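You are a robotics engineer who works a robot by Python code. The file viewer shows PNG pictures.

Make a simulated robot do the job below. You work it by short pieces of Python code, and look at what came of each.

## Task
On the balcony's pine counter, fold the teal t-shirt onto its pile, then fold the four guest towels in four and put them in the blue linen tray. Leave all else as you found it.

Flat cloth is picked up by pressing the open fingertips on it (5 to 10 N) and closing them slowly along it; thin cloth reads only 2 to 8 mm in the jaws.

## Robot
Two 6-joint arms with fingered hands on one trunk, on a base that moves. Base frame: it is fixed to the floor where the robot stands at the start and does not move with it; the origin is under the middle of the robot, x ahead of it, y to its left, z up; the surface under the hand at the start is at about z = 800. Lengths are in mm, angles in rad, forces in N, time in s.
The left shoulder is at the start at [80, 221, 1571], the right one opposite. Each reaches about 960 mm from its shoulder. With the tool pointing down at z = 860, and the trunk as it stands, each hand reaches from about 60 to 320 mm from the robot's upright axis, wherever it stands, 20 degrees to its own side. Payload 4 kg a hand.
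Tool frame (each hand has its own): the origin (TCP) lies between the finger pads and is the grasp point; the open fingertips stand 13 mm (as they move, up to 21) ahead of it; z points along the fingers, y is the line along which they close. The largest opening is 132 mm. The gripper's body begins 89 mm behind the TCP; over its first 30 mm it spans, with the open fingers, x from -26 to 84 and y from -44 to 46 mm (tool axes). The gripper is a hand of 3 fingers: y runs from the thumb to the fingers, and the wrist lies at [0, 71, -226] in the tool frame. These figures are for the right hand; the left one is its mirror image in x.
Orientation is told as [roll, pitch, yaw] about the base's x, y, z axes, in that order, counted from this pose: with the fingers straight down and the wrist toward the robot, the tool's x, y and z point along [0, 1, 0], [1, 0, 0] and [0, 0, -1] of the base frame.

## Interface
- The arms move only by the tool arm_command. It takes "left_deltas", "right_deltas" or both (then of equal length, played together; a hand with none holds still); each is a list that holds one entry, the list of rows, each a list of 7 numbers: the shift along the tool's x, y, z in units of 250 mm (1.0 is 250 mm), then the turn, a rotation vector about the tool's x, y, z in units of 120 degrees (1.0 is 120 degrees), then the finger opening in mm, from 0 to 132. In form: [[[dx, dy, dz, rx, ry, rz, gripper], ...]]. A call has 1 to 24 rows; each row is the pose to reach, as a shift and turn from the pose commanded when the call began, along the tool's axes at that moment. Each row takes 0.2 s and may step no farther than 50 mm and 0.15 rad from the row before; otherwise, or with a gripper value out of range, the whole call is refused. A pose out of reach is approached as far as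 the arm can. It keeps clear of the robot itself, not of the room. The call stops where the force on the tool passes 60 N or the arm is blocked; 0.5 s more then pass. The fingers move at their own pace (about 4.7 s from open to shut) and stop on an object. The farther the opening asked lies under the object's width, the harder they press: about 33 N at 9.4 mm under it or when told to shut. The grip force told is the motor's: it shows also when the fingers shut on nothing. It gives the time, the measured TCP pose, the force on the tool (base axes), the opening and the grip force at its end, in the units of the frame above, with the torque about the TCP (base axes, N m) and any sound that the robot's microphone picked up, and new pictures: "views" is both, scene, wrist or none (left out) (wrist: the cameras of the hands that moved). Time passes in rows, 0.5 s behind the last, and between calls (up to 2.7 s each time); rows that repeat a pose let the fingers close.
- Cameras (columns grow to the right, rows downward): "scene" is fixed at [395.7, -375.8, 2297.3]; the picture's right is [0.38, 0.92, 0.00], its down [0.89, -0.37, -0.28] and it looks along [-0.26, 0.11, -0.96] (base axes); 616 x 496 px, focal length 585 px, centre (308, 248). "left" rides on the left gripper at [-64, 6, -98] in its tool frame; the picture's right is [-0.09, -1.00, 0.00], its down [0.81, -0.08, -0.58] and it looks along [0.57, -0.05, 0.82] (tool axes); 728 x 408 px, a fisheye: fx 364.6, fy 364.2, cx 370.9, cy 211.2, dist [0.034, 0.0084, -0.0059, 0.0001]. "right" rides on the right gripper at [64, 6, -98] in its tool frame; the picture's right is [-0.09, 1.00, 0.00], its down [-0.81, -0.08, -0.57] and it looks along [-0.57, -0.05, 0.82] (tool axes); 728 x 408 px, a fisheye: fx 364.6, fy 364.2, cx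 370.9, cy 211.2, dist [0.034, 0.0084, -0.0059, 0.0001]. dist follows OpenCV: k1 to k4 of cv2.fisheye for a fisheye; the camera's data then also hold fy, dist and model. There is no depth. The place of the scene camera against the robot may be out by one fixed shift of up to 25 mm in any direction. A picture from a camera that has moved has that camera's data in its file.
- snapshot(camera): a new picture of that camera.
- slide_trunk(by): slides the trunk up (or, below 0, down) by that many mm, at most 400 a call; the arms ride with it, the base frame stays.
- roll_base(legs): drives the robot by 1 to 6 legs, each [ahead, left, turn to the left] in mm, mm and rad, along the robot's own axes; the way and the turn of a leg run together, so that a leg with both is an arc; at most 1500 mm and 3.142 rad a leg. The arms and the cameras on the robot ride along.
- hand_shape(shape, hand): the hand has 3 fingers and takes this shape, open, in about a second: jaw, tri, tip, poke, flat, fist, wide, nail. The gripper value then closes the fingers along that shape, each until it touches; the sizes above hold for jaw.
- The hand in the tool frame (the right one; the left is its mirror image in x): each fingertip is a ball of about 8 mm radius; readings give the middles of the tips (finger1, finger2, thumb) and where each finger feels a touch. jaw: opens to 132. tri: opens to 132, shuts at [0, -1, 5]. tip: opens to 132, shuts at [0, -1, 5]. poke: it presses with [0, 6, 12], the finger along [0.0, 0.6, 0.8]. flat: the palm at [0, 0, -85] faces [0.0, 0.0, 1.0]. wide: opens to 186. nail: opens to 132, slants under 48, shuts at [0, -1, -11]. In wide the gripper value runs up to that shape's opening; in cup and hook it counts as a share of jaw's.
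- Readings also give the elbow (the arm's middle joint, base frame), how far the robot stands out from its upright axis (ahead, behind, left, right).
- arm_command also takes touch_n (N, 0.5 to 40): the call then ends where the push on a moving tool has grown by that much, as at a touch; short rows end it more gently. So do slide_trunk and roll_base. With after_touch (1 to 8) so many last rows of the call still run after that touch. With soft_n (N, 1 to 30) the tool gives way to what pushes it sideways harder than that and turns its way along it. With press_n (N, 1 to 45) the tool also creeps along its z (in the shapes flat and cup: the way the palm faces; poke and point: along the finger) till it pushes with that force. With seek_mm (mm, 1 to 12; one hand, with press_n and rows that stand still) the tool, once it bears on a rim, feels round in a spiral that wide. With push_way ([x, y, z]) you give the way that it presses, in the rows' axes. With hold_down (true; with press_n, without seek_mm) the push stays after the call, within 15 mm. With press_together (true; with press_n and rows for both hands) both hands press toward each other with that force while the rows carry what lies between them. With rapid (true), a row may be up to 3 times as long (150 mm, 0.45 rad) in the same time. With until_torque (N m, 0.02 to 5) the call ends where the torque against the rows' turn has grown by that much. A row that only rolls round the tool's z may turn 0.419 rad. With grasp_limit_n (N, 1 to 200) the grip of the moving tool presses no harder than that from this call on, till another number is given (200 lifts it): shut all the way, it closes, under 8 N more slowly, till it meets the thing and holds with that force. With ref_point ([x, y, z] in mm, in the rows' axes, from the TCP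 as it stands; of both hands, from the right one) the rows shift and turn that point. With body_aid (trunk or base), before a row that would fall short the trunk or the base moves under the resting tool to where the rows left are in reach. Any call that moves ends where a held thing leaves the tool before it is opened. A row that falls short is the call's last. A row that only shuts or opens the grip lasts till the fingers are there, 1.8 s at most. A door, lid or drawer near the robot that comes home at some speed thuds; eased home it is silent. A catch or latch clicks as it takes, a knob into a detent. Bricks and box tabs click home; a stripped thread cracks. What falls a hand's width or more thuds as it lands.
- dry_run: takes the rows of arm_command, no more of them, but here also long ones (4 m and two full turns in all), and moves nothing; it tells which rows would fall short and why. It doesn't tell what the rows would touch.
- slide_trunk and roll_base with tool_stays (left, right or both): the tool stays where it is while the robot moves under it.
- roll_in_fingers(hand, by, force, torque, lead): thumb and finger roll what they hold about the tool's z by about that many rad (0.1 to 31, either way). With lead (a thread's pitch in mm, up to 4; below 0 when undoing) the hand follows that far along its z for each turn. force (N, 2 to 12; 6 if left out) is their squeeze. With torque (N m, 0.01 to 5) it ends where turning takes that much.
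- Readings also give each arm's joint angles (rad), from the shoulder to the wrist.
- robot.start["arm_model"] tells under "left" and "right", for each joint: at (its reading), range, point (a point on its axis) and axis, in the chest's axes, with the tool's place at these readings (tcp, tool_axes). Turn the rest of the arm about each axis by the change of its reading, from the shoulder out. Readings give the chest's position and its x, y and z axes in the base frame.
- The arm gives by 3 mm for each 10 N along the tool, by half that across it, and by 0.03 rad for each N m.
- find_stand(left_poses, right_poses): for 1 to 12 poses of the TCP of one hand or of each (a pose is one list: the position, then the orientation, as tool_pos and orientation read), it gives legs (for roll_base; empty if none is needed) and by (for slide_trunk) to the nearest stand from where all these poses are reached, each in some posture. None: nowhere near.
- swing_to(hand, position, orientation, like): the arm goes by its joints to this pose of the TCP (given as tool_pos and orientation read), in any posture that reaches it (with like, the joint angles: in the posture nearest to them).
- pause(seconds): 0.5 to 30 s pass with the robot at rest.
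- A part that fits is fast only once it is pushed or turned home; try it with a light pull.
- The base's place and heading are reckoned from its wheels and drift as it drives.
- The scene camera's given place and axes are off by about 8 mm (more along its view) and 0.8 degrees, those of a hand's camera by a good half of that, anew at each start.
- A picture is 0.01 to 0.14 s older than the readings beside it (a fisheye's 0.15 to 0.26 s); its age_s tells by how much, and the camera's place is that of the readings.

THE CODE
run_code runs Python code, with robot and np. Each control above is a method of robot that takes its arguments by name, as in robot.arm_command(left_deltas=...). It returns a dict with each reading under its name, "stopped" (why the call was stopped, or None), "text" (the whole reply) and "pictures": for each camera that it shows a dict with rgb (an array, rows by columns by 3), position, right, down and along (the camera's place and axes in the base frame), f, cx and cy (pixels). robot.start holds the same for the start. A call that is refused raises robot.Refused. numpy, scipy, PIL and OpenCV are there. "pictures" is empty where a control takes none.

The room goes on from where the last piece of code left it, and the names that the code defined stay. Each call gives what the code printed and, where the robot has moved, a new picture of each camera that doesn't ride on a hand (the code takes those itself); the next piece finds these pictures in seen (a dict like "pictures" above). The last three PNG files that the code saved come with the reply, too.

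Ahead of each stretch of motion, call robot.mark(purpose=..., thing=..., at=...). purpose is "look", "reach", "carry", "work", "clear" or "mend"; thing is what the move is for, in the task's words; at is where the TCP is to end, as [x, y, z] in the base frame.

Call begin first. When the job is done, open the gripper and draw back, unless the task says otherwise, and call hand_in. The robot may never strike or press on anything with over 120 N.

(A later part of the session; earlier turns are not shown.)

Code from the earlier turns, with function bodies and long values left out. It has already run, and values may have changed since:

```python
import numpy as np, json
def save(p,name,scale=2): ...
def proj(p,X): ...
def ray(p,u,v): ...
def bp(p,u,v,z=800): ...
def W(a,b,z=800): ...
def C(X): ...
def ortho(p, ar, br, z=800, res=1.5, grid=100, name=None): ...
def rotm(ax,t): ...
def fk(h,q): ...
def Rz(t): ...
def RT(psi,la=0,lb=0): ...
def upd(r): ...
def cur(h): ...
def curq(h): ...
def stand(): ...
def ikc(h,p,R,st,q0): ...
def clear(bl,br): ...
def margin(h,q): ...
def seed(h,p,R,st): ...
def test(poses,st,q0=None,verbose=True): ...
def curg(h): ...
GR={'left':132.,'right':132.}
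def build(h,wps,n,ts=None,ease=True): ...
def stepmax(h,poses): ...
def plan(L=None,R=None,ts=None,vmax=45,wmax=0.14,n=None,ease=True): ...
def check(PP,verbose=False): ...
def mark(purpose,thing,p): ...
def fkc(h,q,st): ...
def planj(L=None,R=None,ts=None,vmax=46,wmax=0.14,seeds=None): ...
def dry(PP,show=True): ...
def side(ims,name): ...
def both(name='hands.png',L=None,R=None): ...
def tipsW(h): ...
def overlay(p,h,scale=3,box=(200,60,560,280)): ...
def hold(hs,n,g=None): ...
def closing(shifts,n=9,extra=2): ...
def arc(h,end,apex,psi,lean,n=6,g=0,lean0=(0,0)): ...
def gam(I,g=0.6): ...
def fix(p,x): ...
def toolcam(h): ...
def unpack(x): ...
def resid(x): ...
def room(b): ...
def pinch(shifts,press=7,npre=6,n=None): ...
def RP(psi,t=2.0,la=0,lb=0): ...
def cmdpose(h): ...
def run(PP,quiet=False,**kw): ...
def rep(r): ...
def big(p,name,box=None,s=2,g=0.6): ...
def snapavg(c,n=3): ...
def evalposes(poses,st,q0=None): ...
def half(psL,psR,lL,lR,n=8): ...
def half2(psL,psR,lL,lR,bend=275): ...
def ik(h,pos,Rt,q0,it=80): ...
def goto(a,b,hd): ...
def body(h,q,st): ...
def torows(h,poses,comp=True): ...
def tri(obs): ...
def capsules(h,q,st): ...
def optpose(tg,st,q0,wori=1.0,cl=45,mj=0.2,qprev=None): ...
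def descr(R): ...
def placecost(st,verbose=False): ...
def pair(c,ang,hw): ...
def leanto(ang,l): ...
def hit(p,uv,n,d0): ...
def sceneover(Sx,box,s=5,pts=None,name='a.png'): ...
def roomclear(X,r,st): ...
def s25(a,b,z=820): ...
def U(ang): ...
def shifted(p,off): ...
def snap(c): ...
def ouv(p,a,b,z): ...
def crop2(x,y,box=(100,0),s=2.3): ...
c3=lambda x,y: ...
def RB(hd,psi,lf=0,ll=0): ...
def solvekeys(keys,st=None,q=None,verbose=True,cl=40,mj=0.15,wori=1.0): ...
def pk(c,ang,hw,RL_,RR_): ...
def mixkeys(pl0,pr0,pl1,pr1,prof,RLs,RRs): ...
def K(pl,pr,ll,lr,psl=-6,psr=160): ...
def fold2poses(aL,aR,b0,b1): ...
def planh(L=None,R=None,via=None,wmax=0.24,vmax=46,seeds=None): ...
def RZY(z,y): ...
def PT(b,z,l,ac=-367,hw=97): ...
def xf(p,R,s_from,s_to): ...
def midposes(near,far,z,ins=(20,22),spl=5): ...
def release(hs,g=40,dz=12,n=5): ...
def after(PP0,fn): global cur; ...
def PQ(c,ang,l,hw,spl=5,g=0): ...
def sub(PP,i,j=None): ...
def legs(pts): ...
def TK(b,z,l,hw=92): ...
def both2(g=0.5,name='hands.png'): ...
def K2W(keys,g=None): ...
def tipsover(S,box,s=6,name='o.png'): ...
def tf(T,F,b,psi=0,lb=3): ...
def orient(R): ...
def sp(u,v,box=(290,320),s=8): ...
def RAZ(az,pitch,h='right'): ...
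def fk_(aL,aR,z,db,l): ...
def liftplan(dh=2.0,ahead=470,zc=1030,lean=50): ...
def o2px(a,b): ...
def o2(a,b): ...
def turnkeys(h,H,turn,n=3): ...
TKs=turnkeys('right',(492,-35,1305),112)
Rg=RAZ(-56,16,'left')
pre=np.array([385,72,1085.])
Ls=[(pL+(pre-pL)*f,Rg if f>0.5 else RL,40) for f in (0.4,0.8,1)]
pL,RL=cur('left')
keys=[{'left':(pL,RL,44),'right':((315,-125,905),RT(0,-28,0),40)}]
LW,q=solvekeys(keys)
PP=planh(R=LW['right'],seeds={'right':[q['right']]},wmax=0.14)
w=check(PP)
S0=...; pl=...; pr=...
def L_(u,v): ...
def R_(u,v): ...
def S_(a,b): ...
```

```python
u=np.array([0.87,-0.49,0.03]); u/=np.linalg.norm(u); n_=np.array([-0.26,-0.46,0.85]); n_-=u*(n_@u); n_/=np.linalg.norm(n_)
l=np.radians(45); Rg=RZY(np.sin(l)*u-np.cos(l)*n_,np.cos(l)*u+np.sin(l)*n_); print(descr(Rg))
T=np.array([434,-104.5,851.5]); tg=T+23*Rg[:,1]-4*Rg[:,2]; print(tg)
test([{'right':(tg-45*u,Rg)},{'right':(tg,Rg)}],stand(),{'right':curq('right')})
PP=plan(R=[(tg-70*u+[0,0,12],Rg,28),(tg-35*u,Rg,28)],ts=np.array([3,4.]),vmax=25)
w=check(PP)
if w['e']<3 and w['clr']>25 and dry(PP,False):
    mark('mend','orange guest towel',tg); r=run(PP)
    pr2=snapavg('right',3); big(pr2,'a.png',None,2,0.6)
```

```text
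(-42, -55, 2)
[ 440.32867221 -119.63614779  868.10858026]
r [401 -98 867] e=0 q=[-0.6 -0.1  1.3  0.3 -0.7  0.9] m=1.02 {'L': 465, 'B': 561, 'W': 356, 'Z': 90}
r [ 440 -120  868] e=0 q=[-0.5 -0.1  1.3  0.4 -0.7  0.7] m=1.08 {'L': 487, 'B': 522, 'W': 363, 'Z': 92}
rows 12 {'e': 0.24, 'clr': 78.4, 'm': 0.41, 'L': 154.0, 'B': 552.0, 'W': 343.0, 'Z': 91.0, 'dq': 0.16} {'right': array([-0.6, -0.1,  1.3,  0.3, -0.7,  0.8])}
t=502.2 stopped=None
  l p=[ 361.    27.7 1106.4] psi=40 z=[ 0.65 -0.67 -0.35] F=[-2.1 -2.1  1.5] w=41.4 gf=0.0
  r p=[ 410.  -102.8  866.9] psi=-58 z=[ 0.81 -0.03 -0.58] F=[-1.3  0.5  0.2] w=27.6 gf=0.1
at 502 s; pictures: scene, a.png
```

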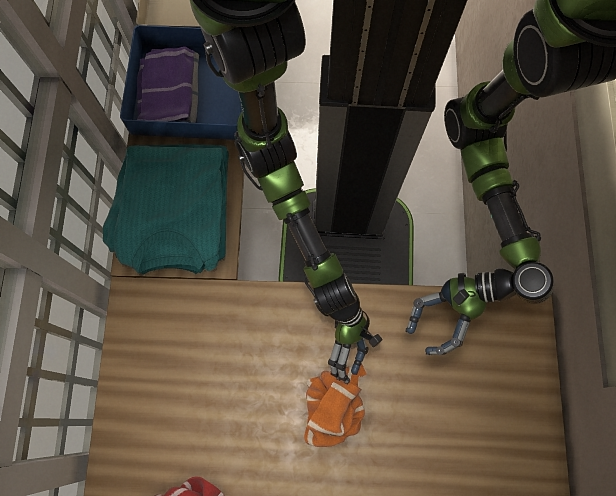

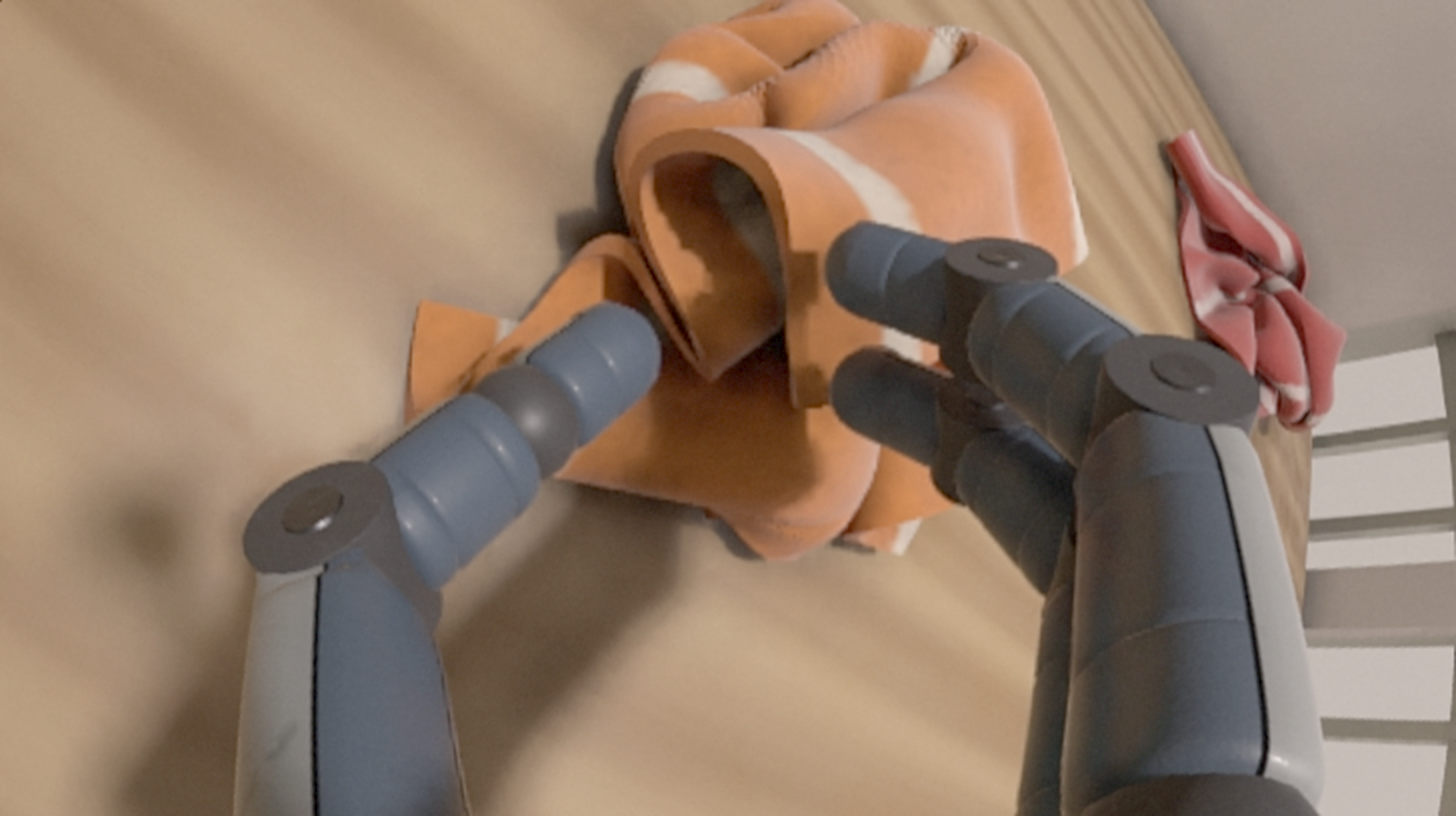

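```python
import inspect
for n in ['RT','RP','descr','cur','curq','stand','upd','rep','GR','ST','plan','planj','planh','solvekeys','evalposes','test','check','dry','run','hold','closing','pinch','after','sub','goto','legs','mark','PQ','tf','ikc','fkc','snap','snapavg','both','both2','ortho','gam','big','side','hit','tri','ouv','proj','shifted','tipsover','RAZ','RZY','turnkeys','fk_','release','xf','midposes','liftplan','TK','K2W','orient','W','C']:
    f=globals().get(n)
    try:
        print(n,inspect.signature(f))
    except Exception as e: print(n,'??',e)
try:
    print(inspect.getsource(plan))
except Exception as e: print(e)
print(cur('right'),cur('left'),stand(),u,tg)
```

```text
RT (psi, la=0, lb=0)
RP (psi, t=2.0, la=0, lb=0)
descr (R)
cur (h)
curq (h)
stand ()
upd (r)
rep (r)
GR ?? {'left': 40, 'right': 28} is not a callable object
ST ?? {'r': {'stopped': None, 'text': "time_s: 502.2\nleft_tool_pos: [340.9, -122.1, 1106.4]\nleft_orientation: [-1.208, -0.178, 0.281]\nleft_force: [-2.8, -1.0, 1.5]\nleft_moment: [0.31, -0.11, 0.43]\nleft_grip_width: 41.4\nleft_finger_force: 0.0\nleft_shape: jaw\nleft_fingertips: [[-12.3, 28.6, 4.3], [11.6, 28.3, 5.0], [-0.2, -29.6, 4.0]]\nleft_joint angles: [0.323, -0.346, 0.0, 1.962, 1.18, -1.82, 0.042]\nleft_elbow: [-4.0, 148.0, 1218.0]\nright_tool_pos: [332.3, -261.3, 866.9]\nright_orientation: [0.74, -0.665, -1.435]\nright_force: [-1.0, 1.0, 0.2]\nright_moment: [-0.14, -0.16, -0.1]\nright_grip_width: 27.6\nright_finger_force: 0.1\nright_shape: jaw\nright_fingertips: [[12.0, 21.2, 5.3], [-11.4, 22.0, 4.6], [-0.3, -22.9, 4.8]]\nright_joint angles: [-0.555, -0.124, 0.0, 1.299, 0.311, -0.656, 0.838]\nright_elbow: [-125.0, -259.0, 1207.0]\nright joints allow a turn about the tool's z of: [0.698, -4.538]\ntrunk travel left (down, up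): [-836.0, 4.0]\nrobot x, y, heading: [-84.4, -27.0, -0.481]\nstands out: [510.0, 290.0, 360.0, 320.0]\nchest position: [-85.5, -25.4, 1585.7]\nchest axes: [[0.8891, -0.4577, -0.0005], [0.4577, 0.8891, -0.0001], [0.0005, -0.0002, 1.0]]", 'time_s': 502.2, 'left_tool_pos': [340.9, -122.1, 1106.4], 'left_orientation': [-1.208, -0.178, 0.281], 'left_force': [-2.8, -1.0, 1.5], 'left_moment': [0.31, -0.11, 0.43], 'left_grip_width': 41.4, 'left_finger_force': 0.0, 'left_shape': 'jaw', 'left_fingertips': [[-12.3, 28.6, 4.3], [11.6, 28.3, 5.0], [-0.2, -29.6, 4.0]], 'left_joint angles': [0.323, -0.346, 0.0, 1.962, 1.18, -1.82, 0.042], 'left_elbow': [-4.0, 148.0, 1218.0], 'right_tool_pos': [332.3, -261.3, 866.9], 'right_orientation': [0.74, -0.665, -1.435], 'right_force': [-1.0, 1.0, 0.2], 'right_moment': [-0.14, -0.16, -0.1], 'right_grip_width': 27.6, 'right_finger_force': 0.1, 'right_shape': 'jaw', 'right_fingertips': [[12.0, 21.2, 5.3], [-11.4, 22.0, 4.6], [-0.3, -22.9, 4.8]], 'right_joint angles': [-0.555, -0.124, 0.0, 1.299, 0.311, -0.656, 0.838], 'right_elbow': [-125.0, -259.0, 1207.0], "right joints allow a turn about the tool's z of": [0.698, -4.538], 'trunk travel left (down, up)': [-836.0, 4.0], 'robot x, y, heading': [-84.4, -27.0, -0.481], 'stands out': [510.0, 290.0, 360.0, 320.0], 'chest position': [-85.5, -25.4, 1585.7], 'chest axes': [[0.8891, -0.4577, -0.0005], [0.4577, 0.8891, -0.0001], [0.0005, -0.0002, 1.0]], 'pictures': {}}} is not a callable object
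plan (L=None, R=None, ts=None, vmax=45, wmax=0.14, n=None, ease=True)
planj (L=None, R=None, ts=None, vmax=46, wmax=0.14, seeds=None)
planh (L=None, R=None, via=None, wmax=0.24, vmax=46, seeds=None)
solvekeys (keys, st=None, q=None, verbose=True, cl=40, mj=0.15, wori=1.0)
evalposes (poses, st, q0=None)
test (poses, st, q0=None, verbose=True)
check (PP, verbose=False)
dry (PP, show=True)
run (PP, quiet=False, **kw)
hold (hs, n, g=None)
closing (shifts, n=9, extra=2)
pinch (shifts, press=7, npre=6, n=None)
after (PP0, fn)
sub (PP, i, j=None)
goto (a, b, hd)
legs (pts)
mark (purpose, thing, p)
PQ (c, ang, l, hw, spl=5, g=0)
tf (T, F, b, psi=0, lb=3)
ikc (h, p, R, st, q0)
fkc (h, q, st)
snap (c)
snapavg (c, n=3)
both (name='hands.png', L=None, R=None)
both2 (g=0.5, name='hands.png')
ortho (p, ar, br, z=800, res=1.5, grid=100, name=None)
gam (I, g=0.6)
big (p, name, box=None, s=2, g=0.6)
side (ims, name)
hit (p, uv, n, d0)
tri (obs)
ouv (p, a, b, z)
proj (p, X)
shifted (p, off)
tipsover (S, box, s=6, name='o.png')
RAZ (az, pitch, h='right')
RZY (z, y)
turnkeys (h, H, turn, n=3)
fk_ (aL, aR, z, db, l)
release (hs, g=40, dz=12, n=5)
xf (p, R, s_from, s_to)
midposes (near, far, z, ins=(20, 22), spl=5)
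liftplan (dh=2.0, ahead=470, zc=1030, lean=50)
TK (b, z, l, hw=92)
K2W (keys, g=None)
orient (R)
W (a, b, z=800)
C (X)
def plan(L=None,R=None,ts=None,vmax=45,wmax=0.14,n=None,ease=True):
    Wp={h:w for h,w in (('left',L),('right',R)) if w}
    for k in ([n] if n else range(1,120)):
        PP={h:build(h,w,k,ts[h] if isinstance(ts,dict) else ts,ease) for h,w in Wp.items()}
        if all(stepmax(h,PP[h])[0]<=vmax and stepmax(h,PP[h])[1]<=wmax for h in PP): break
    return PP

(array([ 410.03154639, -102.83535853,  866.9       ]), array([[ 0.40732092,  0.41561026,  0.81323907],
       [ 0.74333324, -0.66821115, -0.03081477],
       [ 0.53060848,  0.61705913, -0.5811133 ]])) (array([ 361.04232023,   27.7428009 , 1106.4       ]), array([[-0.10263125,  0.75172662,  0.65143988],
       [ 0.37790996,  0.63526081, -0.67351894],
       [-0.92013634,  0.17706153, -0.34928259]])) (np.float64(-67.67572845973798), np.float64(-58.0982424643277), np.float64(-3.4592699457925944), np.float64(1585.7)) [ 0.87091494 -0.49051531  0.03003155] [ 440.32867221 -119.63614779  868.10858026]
at 502 s; pictures: none, as the robot has not moved
```

```python
S0=snapavg('scene'); 
Rr=snap('right'); Ll=snap('left')
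big(Rr,'r.png',s=2,g=0.6); big(Ll,'l.png',s=2,g=0.6); big(S0,'s.png',s=2,g=0.8)
```

```text
at 502 s; pictures: r.png, l.png, s.png
```

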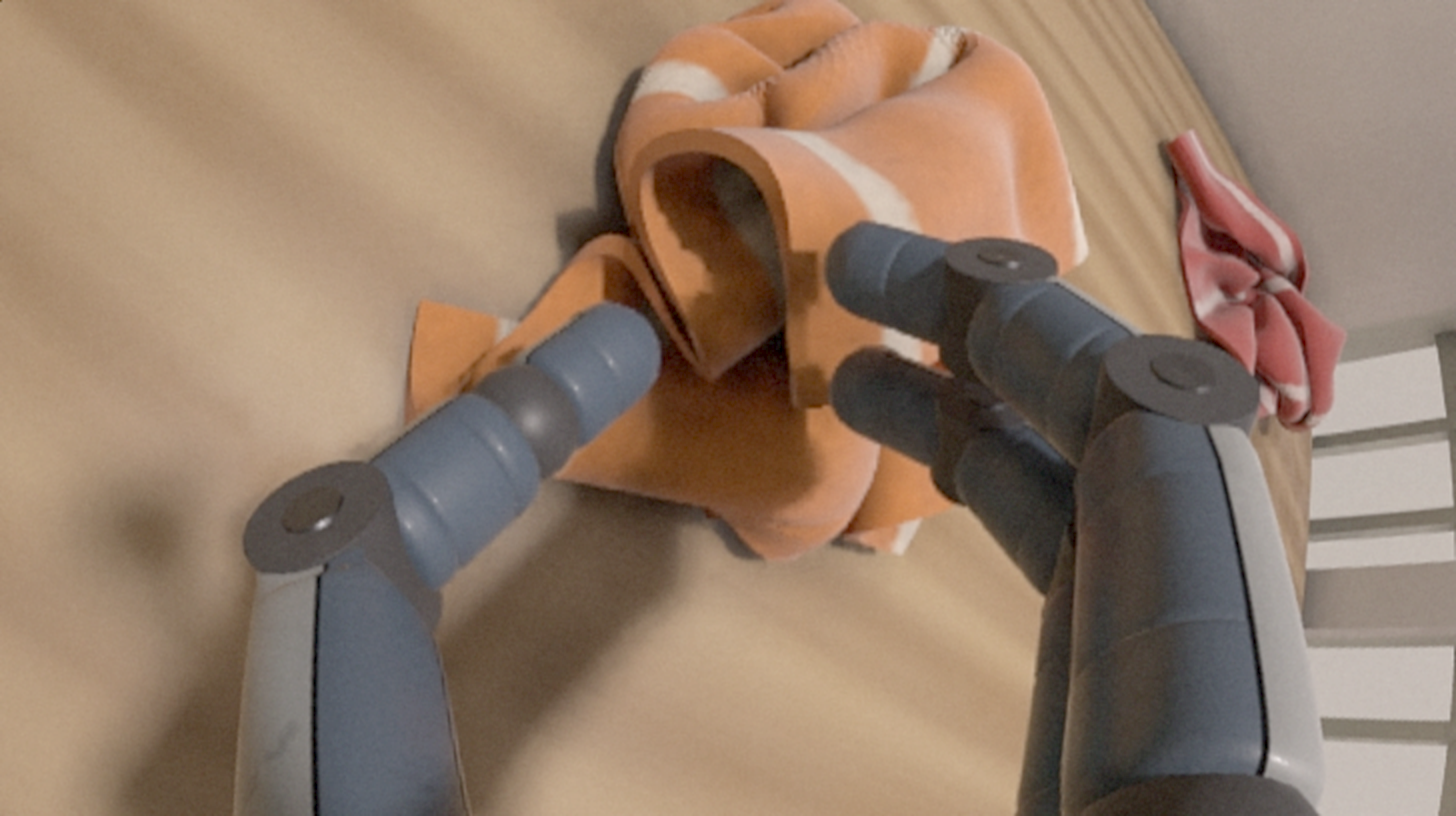

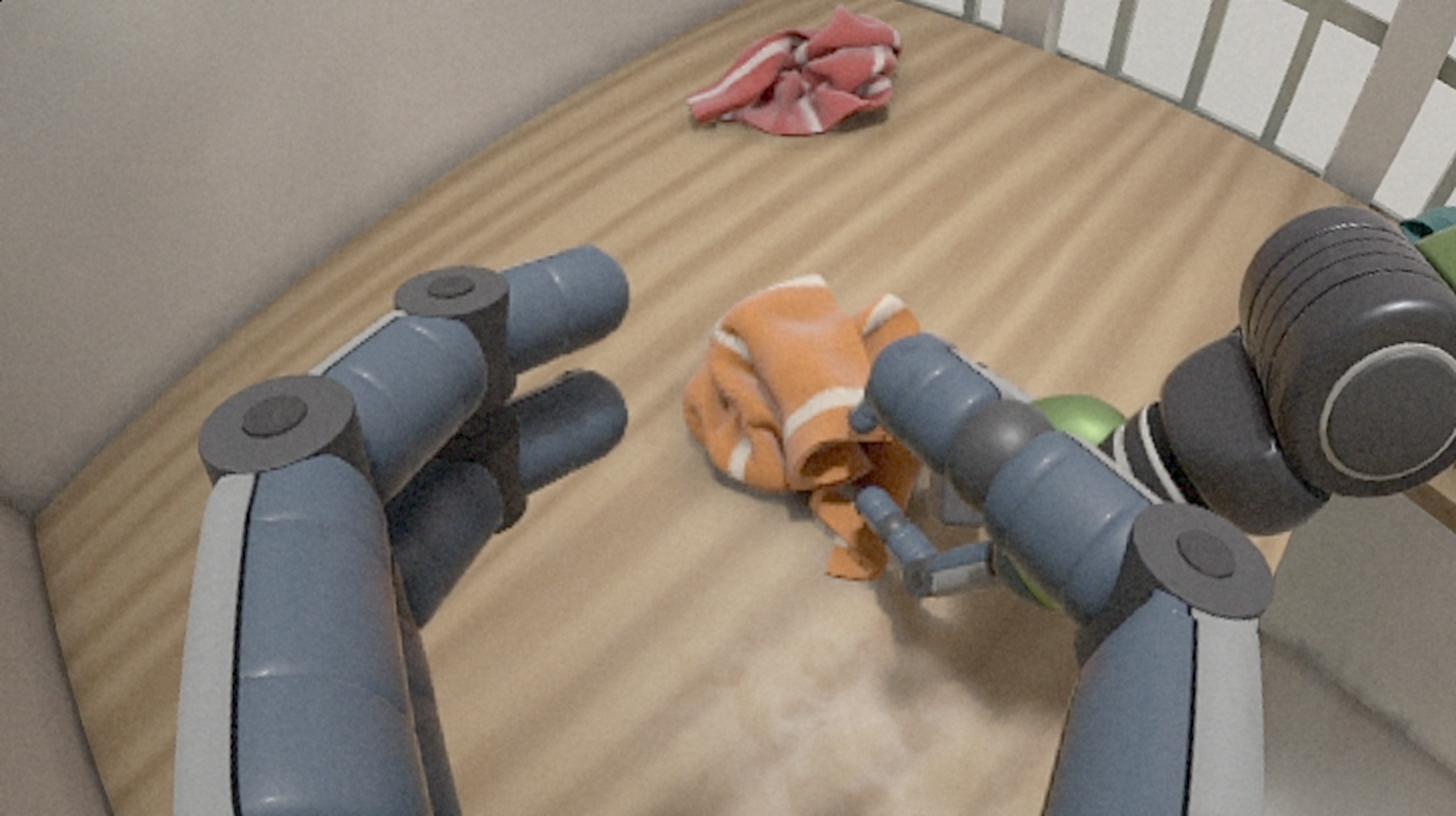

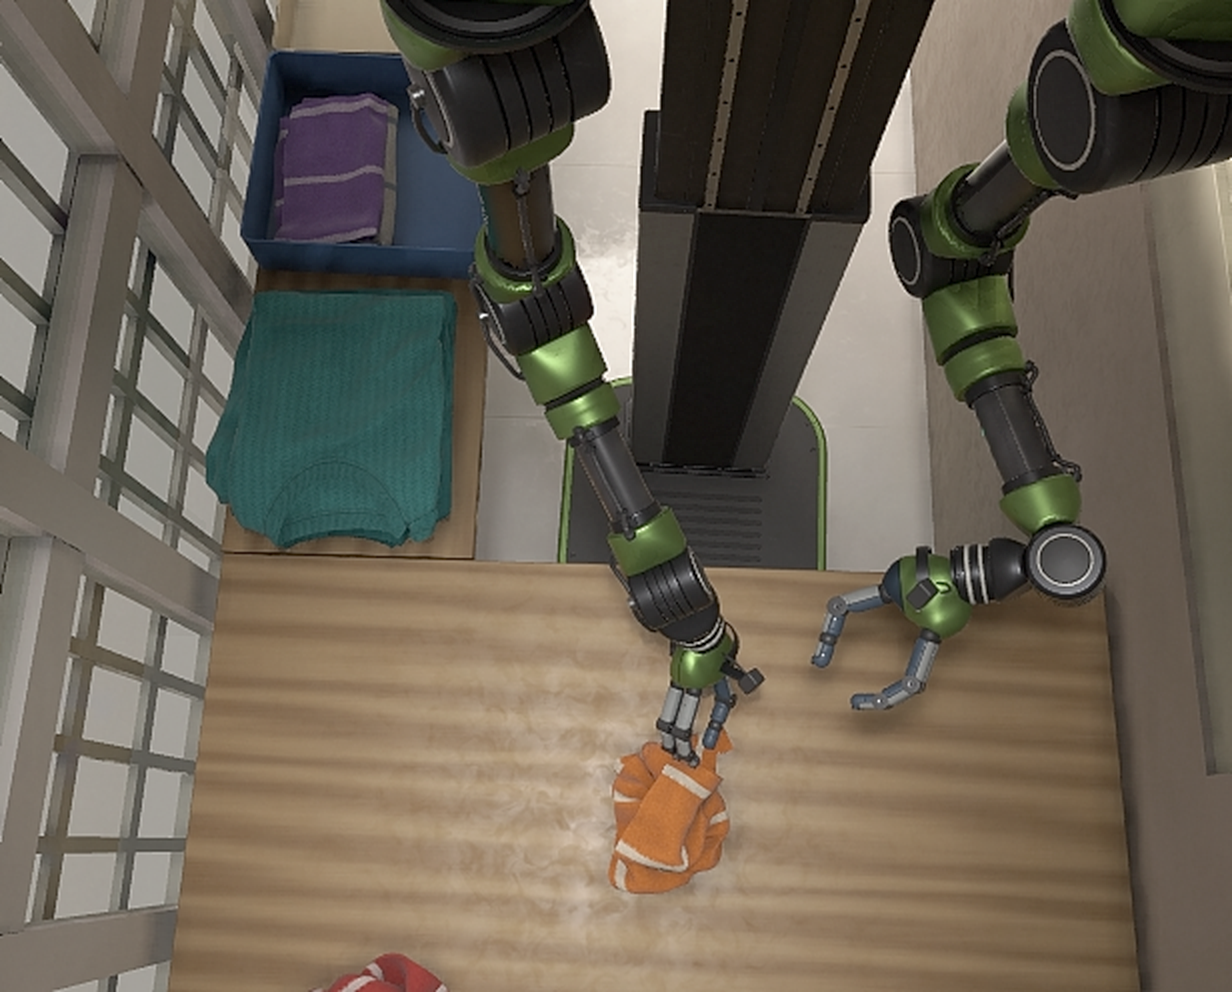

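```python
mark('mend','orange guest towel',tg)
PP=plan(R=[(tg,Rg,28)],vmax=14)
check(PP); dry(PP,False)
r=run(PP)
Rr=snapavg('right',2); Ll=snapavg('left',2); S1=snapavg('scene')
big(Rr,'r.png',box=(180,0,620,330),s=3,g=0.6); big(Ll,'l.png',box=(300,100,560,320),s=4,g=0.6); big(S1,'s.png',box=(280,330,400,460),s=7,g=0.8)
```

```text
rows 4 {'e': 0.17, 'clr': 114.99, 'm': 1.04, 'L': 154.0, 'B': 522.0, 'W': 361.0, 'Z': 91.0, 'dq': 0.04} {'right': array([-0.5, -0.1,  1.3,  0.4, -0.7,  0.7])}
t=503.4 stopped=None
  l p=[ 361.    27.7 1106.4] psi=40 z=[ 0.65 -0.67 -0.35] F=[-2.3 -2.4  1.6] w=41.4 gf=0.1
  r p=[ 440.  -119.6  867.7] psi=-58 z=[ 0.81 -0.03 -0.58] F=[-0.9  1.   0.6] w=27.6 gf=0.0
at 503 s; pictures: scene, r.png, l.png, s.png
```

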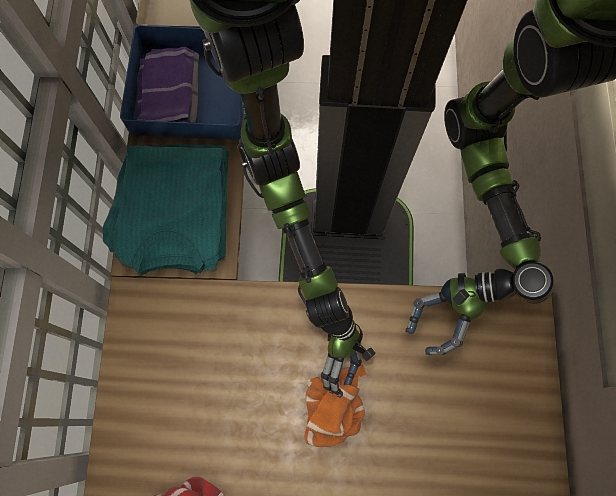

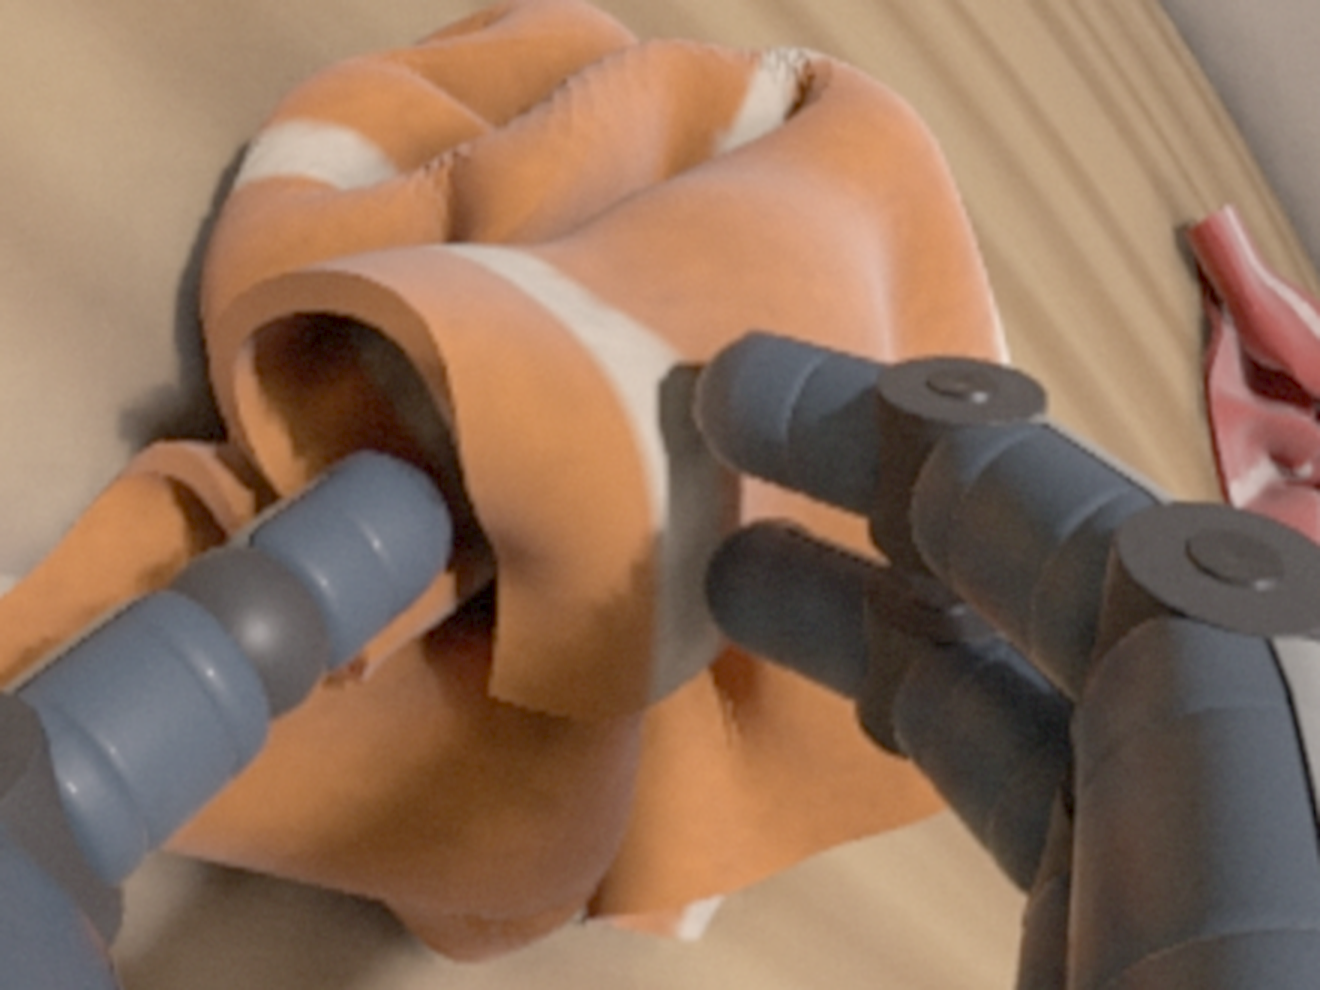

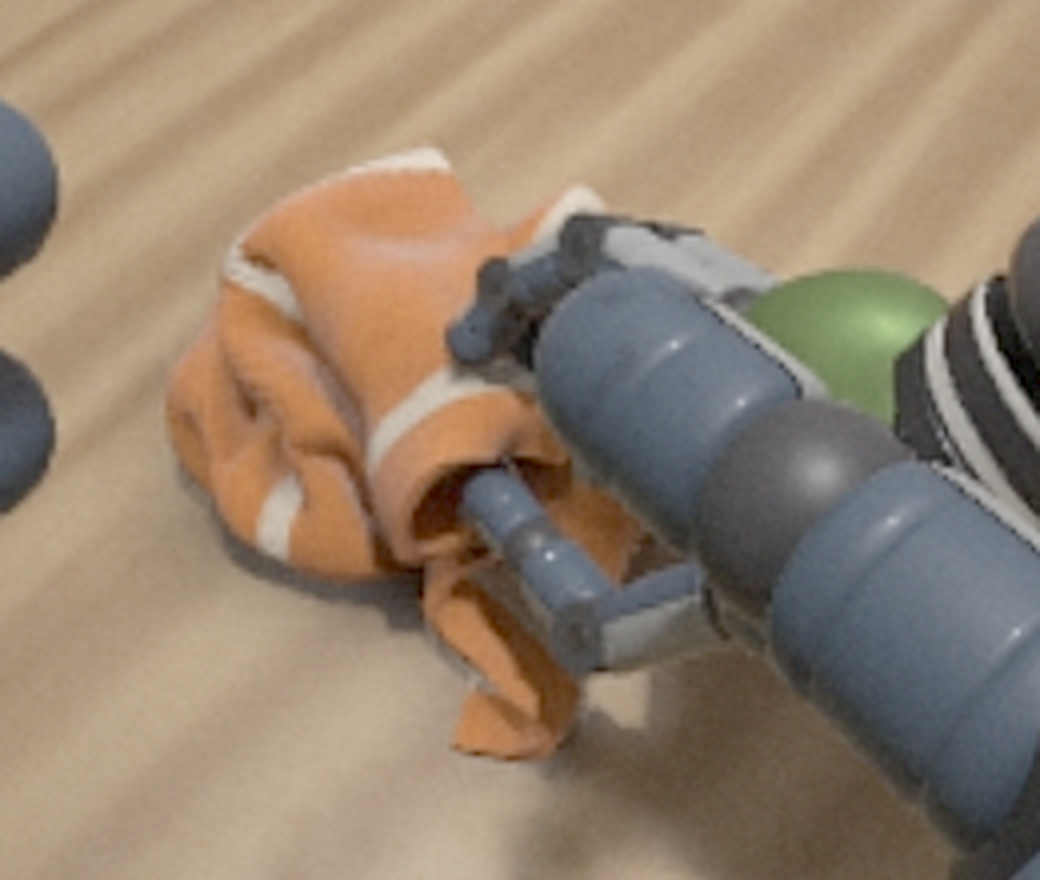

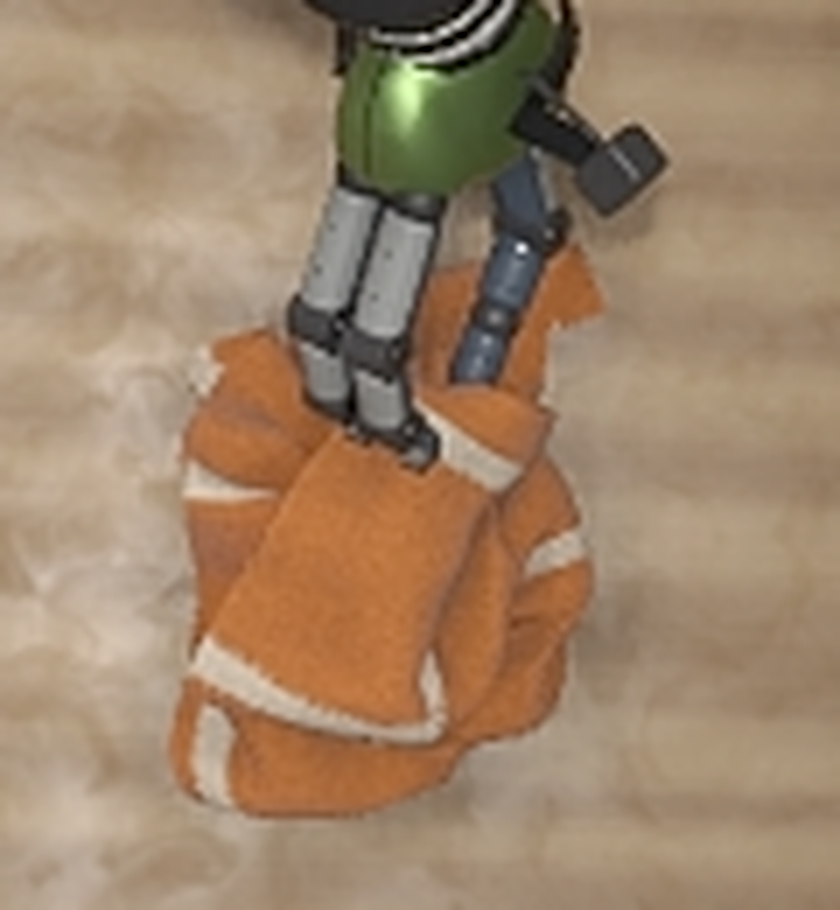

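```python
r=run(closing({'right':(0,0)},n=5,extra=3))
Rr=snapavg('right',2); Ll=snapavg('left',2)
big(Rr,'r.png',box=(180,0,620,330),s=3,g=0.6); big(Ll,'l.png',box=(300,100,560,320),s=4,g=0.6)
print(r['right_fingertips'],[k for k in r if 'touch' in k],[r[k] for k in r if 'touch' in k])
```

```text
t=505.3 stopped=None
  l p=[ 361.    27.7 1106.4] psi=40 z=[ 0.65 -0.67 -0.35] F=[-2.1 -1.8  1.5] w=41.4 gf=0.1
  r p=[ 440.1 -119.5  867.9] psi=-58 z=[ 0.81 -0.03 -0.58] F=[-0.9  0.8  0.5] w=13.8 gf=33.0 
[[11.9, 7.0, 2.0], [-12.1, 8.6, 2.9], [-0.2, -6.6, -1.1]] [] []
at 505 s; pictures: scene, r.png, l.png
```

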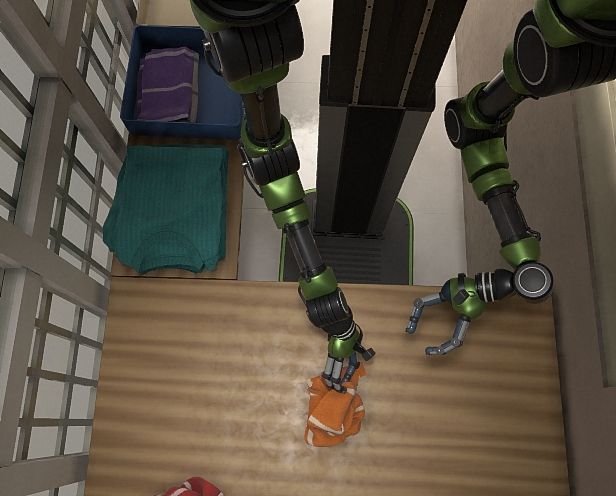

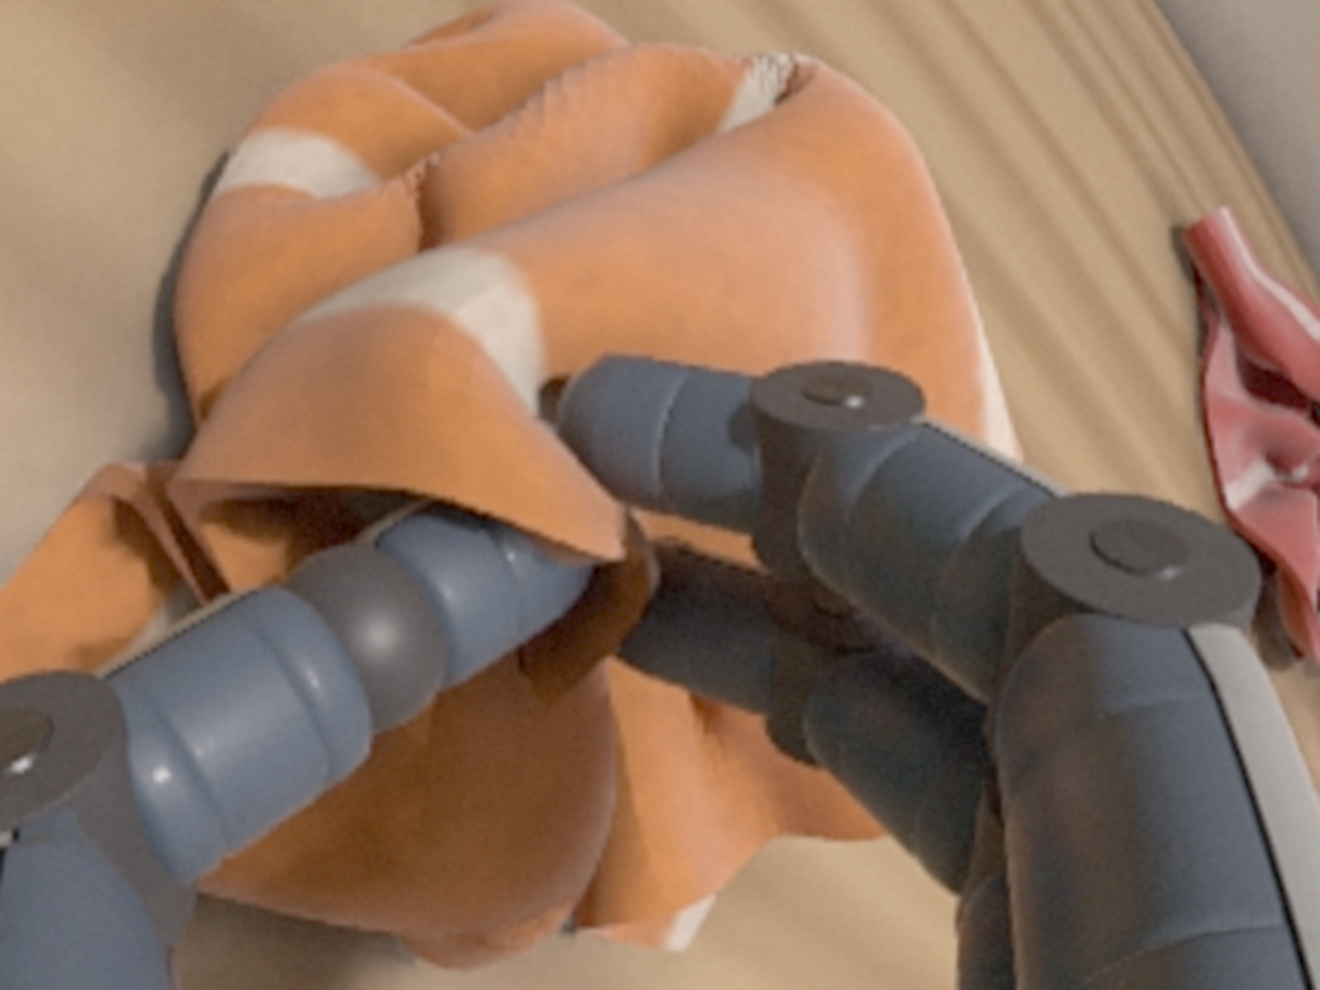

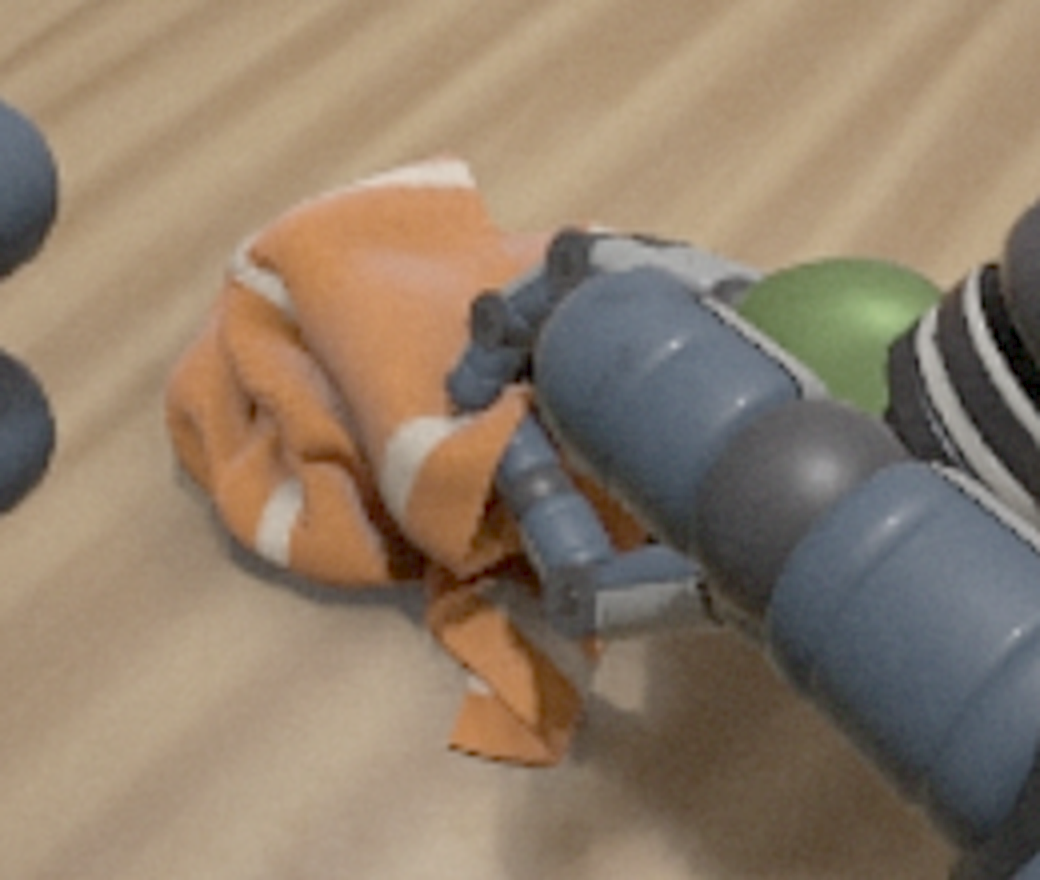

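```python
H=np.array([460,-190,1300.])
p,R=cur('right')
PP=planh(R=[(H,RT(0,-70,0),0)],L=[((335,-10,1130),RT(30,-48,48),44)],via={'right':[(450,-135,960),(458,-170,1130)]},wmax=0.14,vmax=36)
w=check(PP); ok=dry(PP)
print([ (x[0].round().tolist(),descr(x[1])) for x in PP['right']][::3])
```

```text
rows 18 {'e': 0.24, 'clr': 81.27, 'm': 0.08, 'L': 155.0, 'B': 504.0, 'W': 349.0, 'Z': 96.0, 'dq': 0.12} {'left': array([ 0.2, -0.4,  2.1,  1.1, -1.7,  0.1]), 'right': array([-0.4,  0. ,  2.4, -0.2, -1.9,  0.2])}
dry: every row is in reach
left fingertips at the last pose, as now bent (base frame): [[328.0, -148.0, 1146.0], [330.0, -138.0, 1125.0], [275.0, -157.0, 1122.0]]
right fingertips at the last pose, as now bent (base frame): [[351.0, -352.0, 1306.0], [342.0, -375.0, 1307.0], [339.0, -360.0, 1294.0]]
[([441.0, -120.0, 874.0], (-40, -55, 1)), ([445.0, -125.0, 906.0], (-31, -59, -3)), ([451.0, -136.0, 967.0], (-20, -62, -6)), ([457.0, -161.0, 1080.0], (-10, -66, -7)), ([459.0, -178.0, 1186.0], (-4, -68, -5)), ([460.0, -187.0, 1262.0], (-1, -69, -2))]
at 505 s; pictures: scene
```

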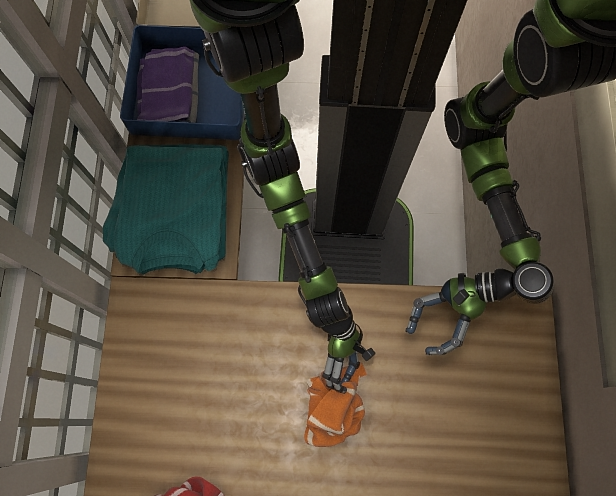

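```python
mark('carry','orange guest towel',H)
r=run(PP)
Rr=snapavg('right',2); Ll=snapavg('left',2); S1=snapavg('scene')
big(Rr,'r.png',s=2,g=0.6); big(Ll,'l.png',s=2,g=0.6); big(S1,'s.png',box=(240,300,460,480),s=5,g=0.8)
```

```text
t=509.5 stopped=None
  l p=[ 334.7   -9.9 1130.6] psi=40 z=[ 0.66 -0.66 -0.37] F=[-1.4 -2.3  1.4] w=44.7 gf=0.0
  r p=[ 459.7 -190.3 1300.1] psi=-1 z=[ 0.94  0.   -0.34] F=[-1.4  0.8 -0.6] w=12.6 gf=33.3
at 511 s; pictures: scene, r.png, l.png, s.png
```

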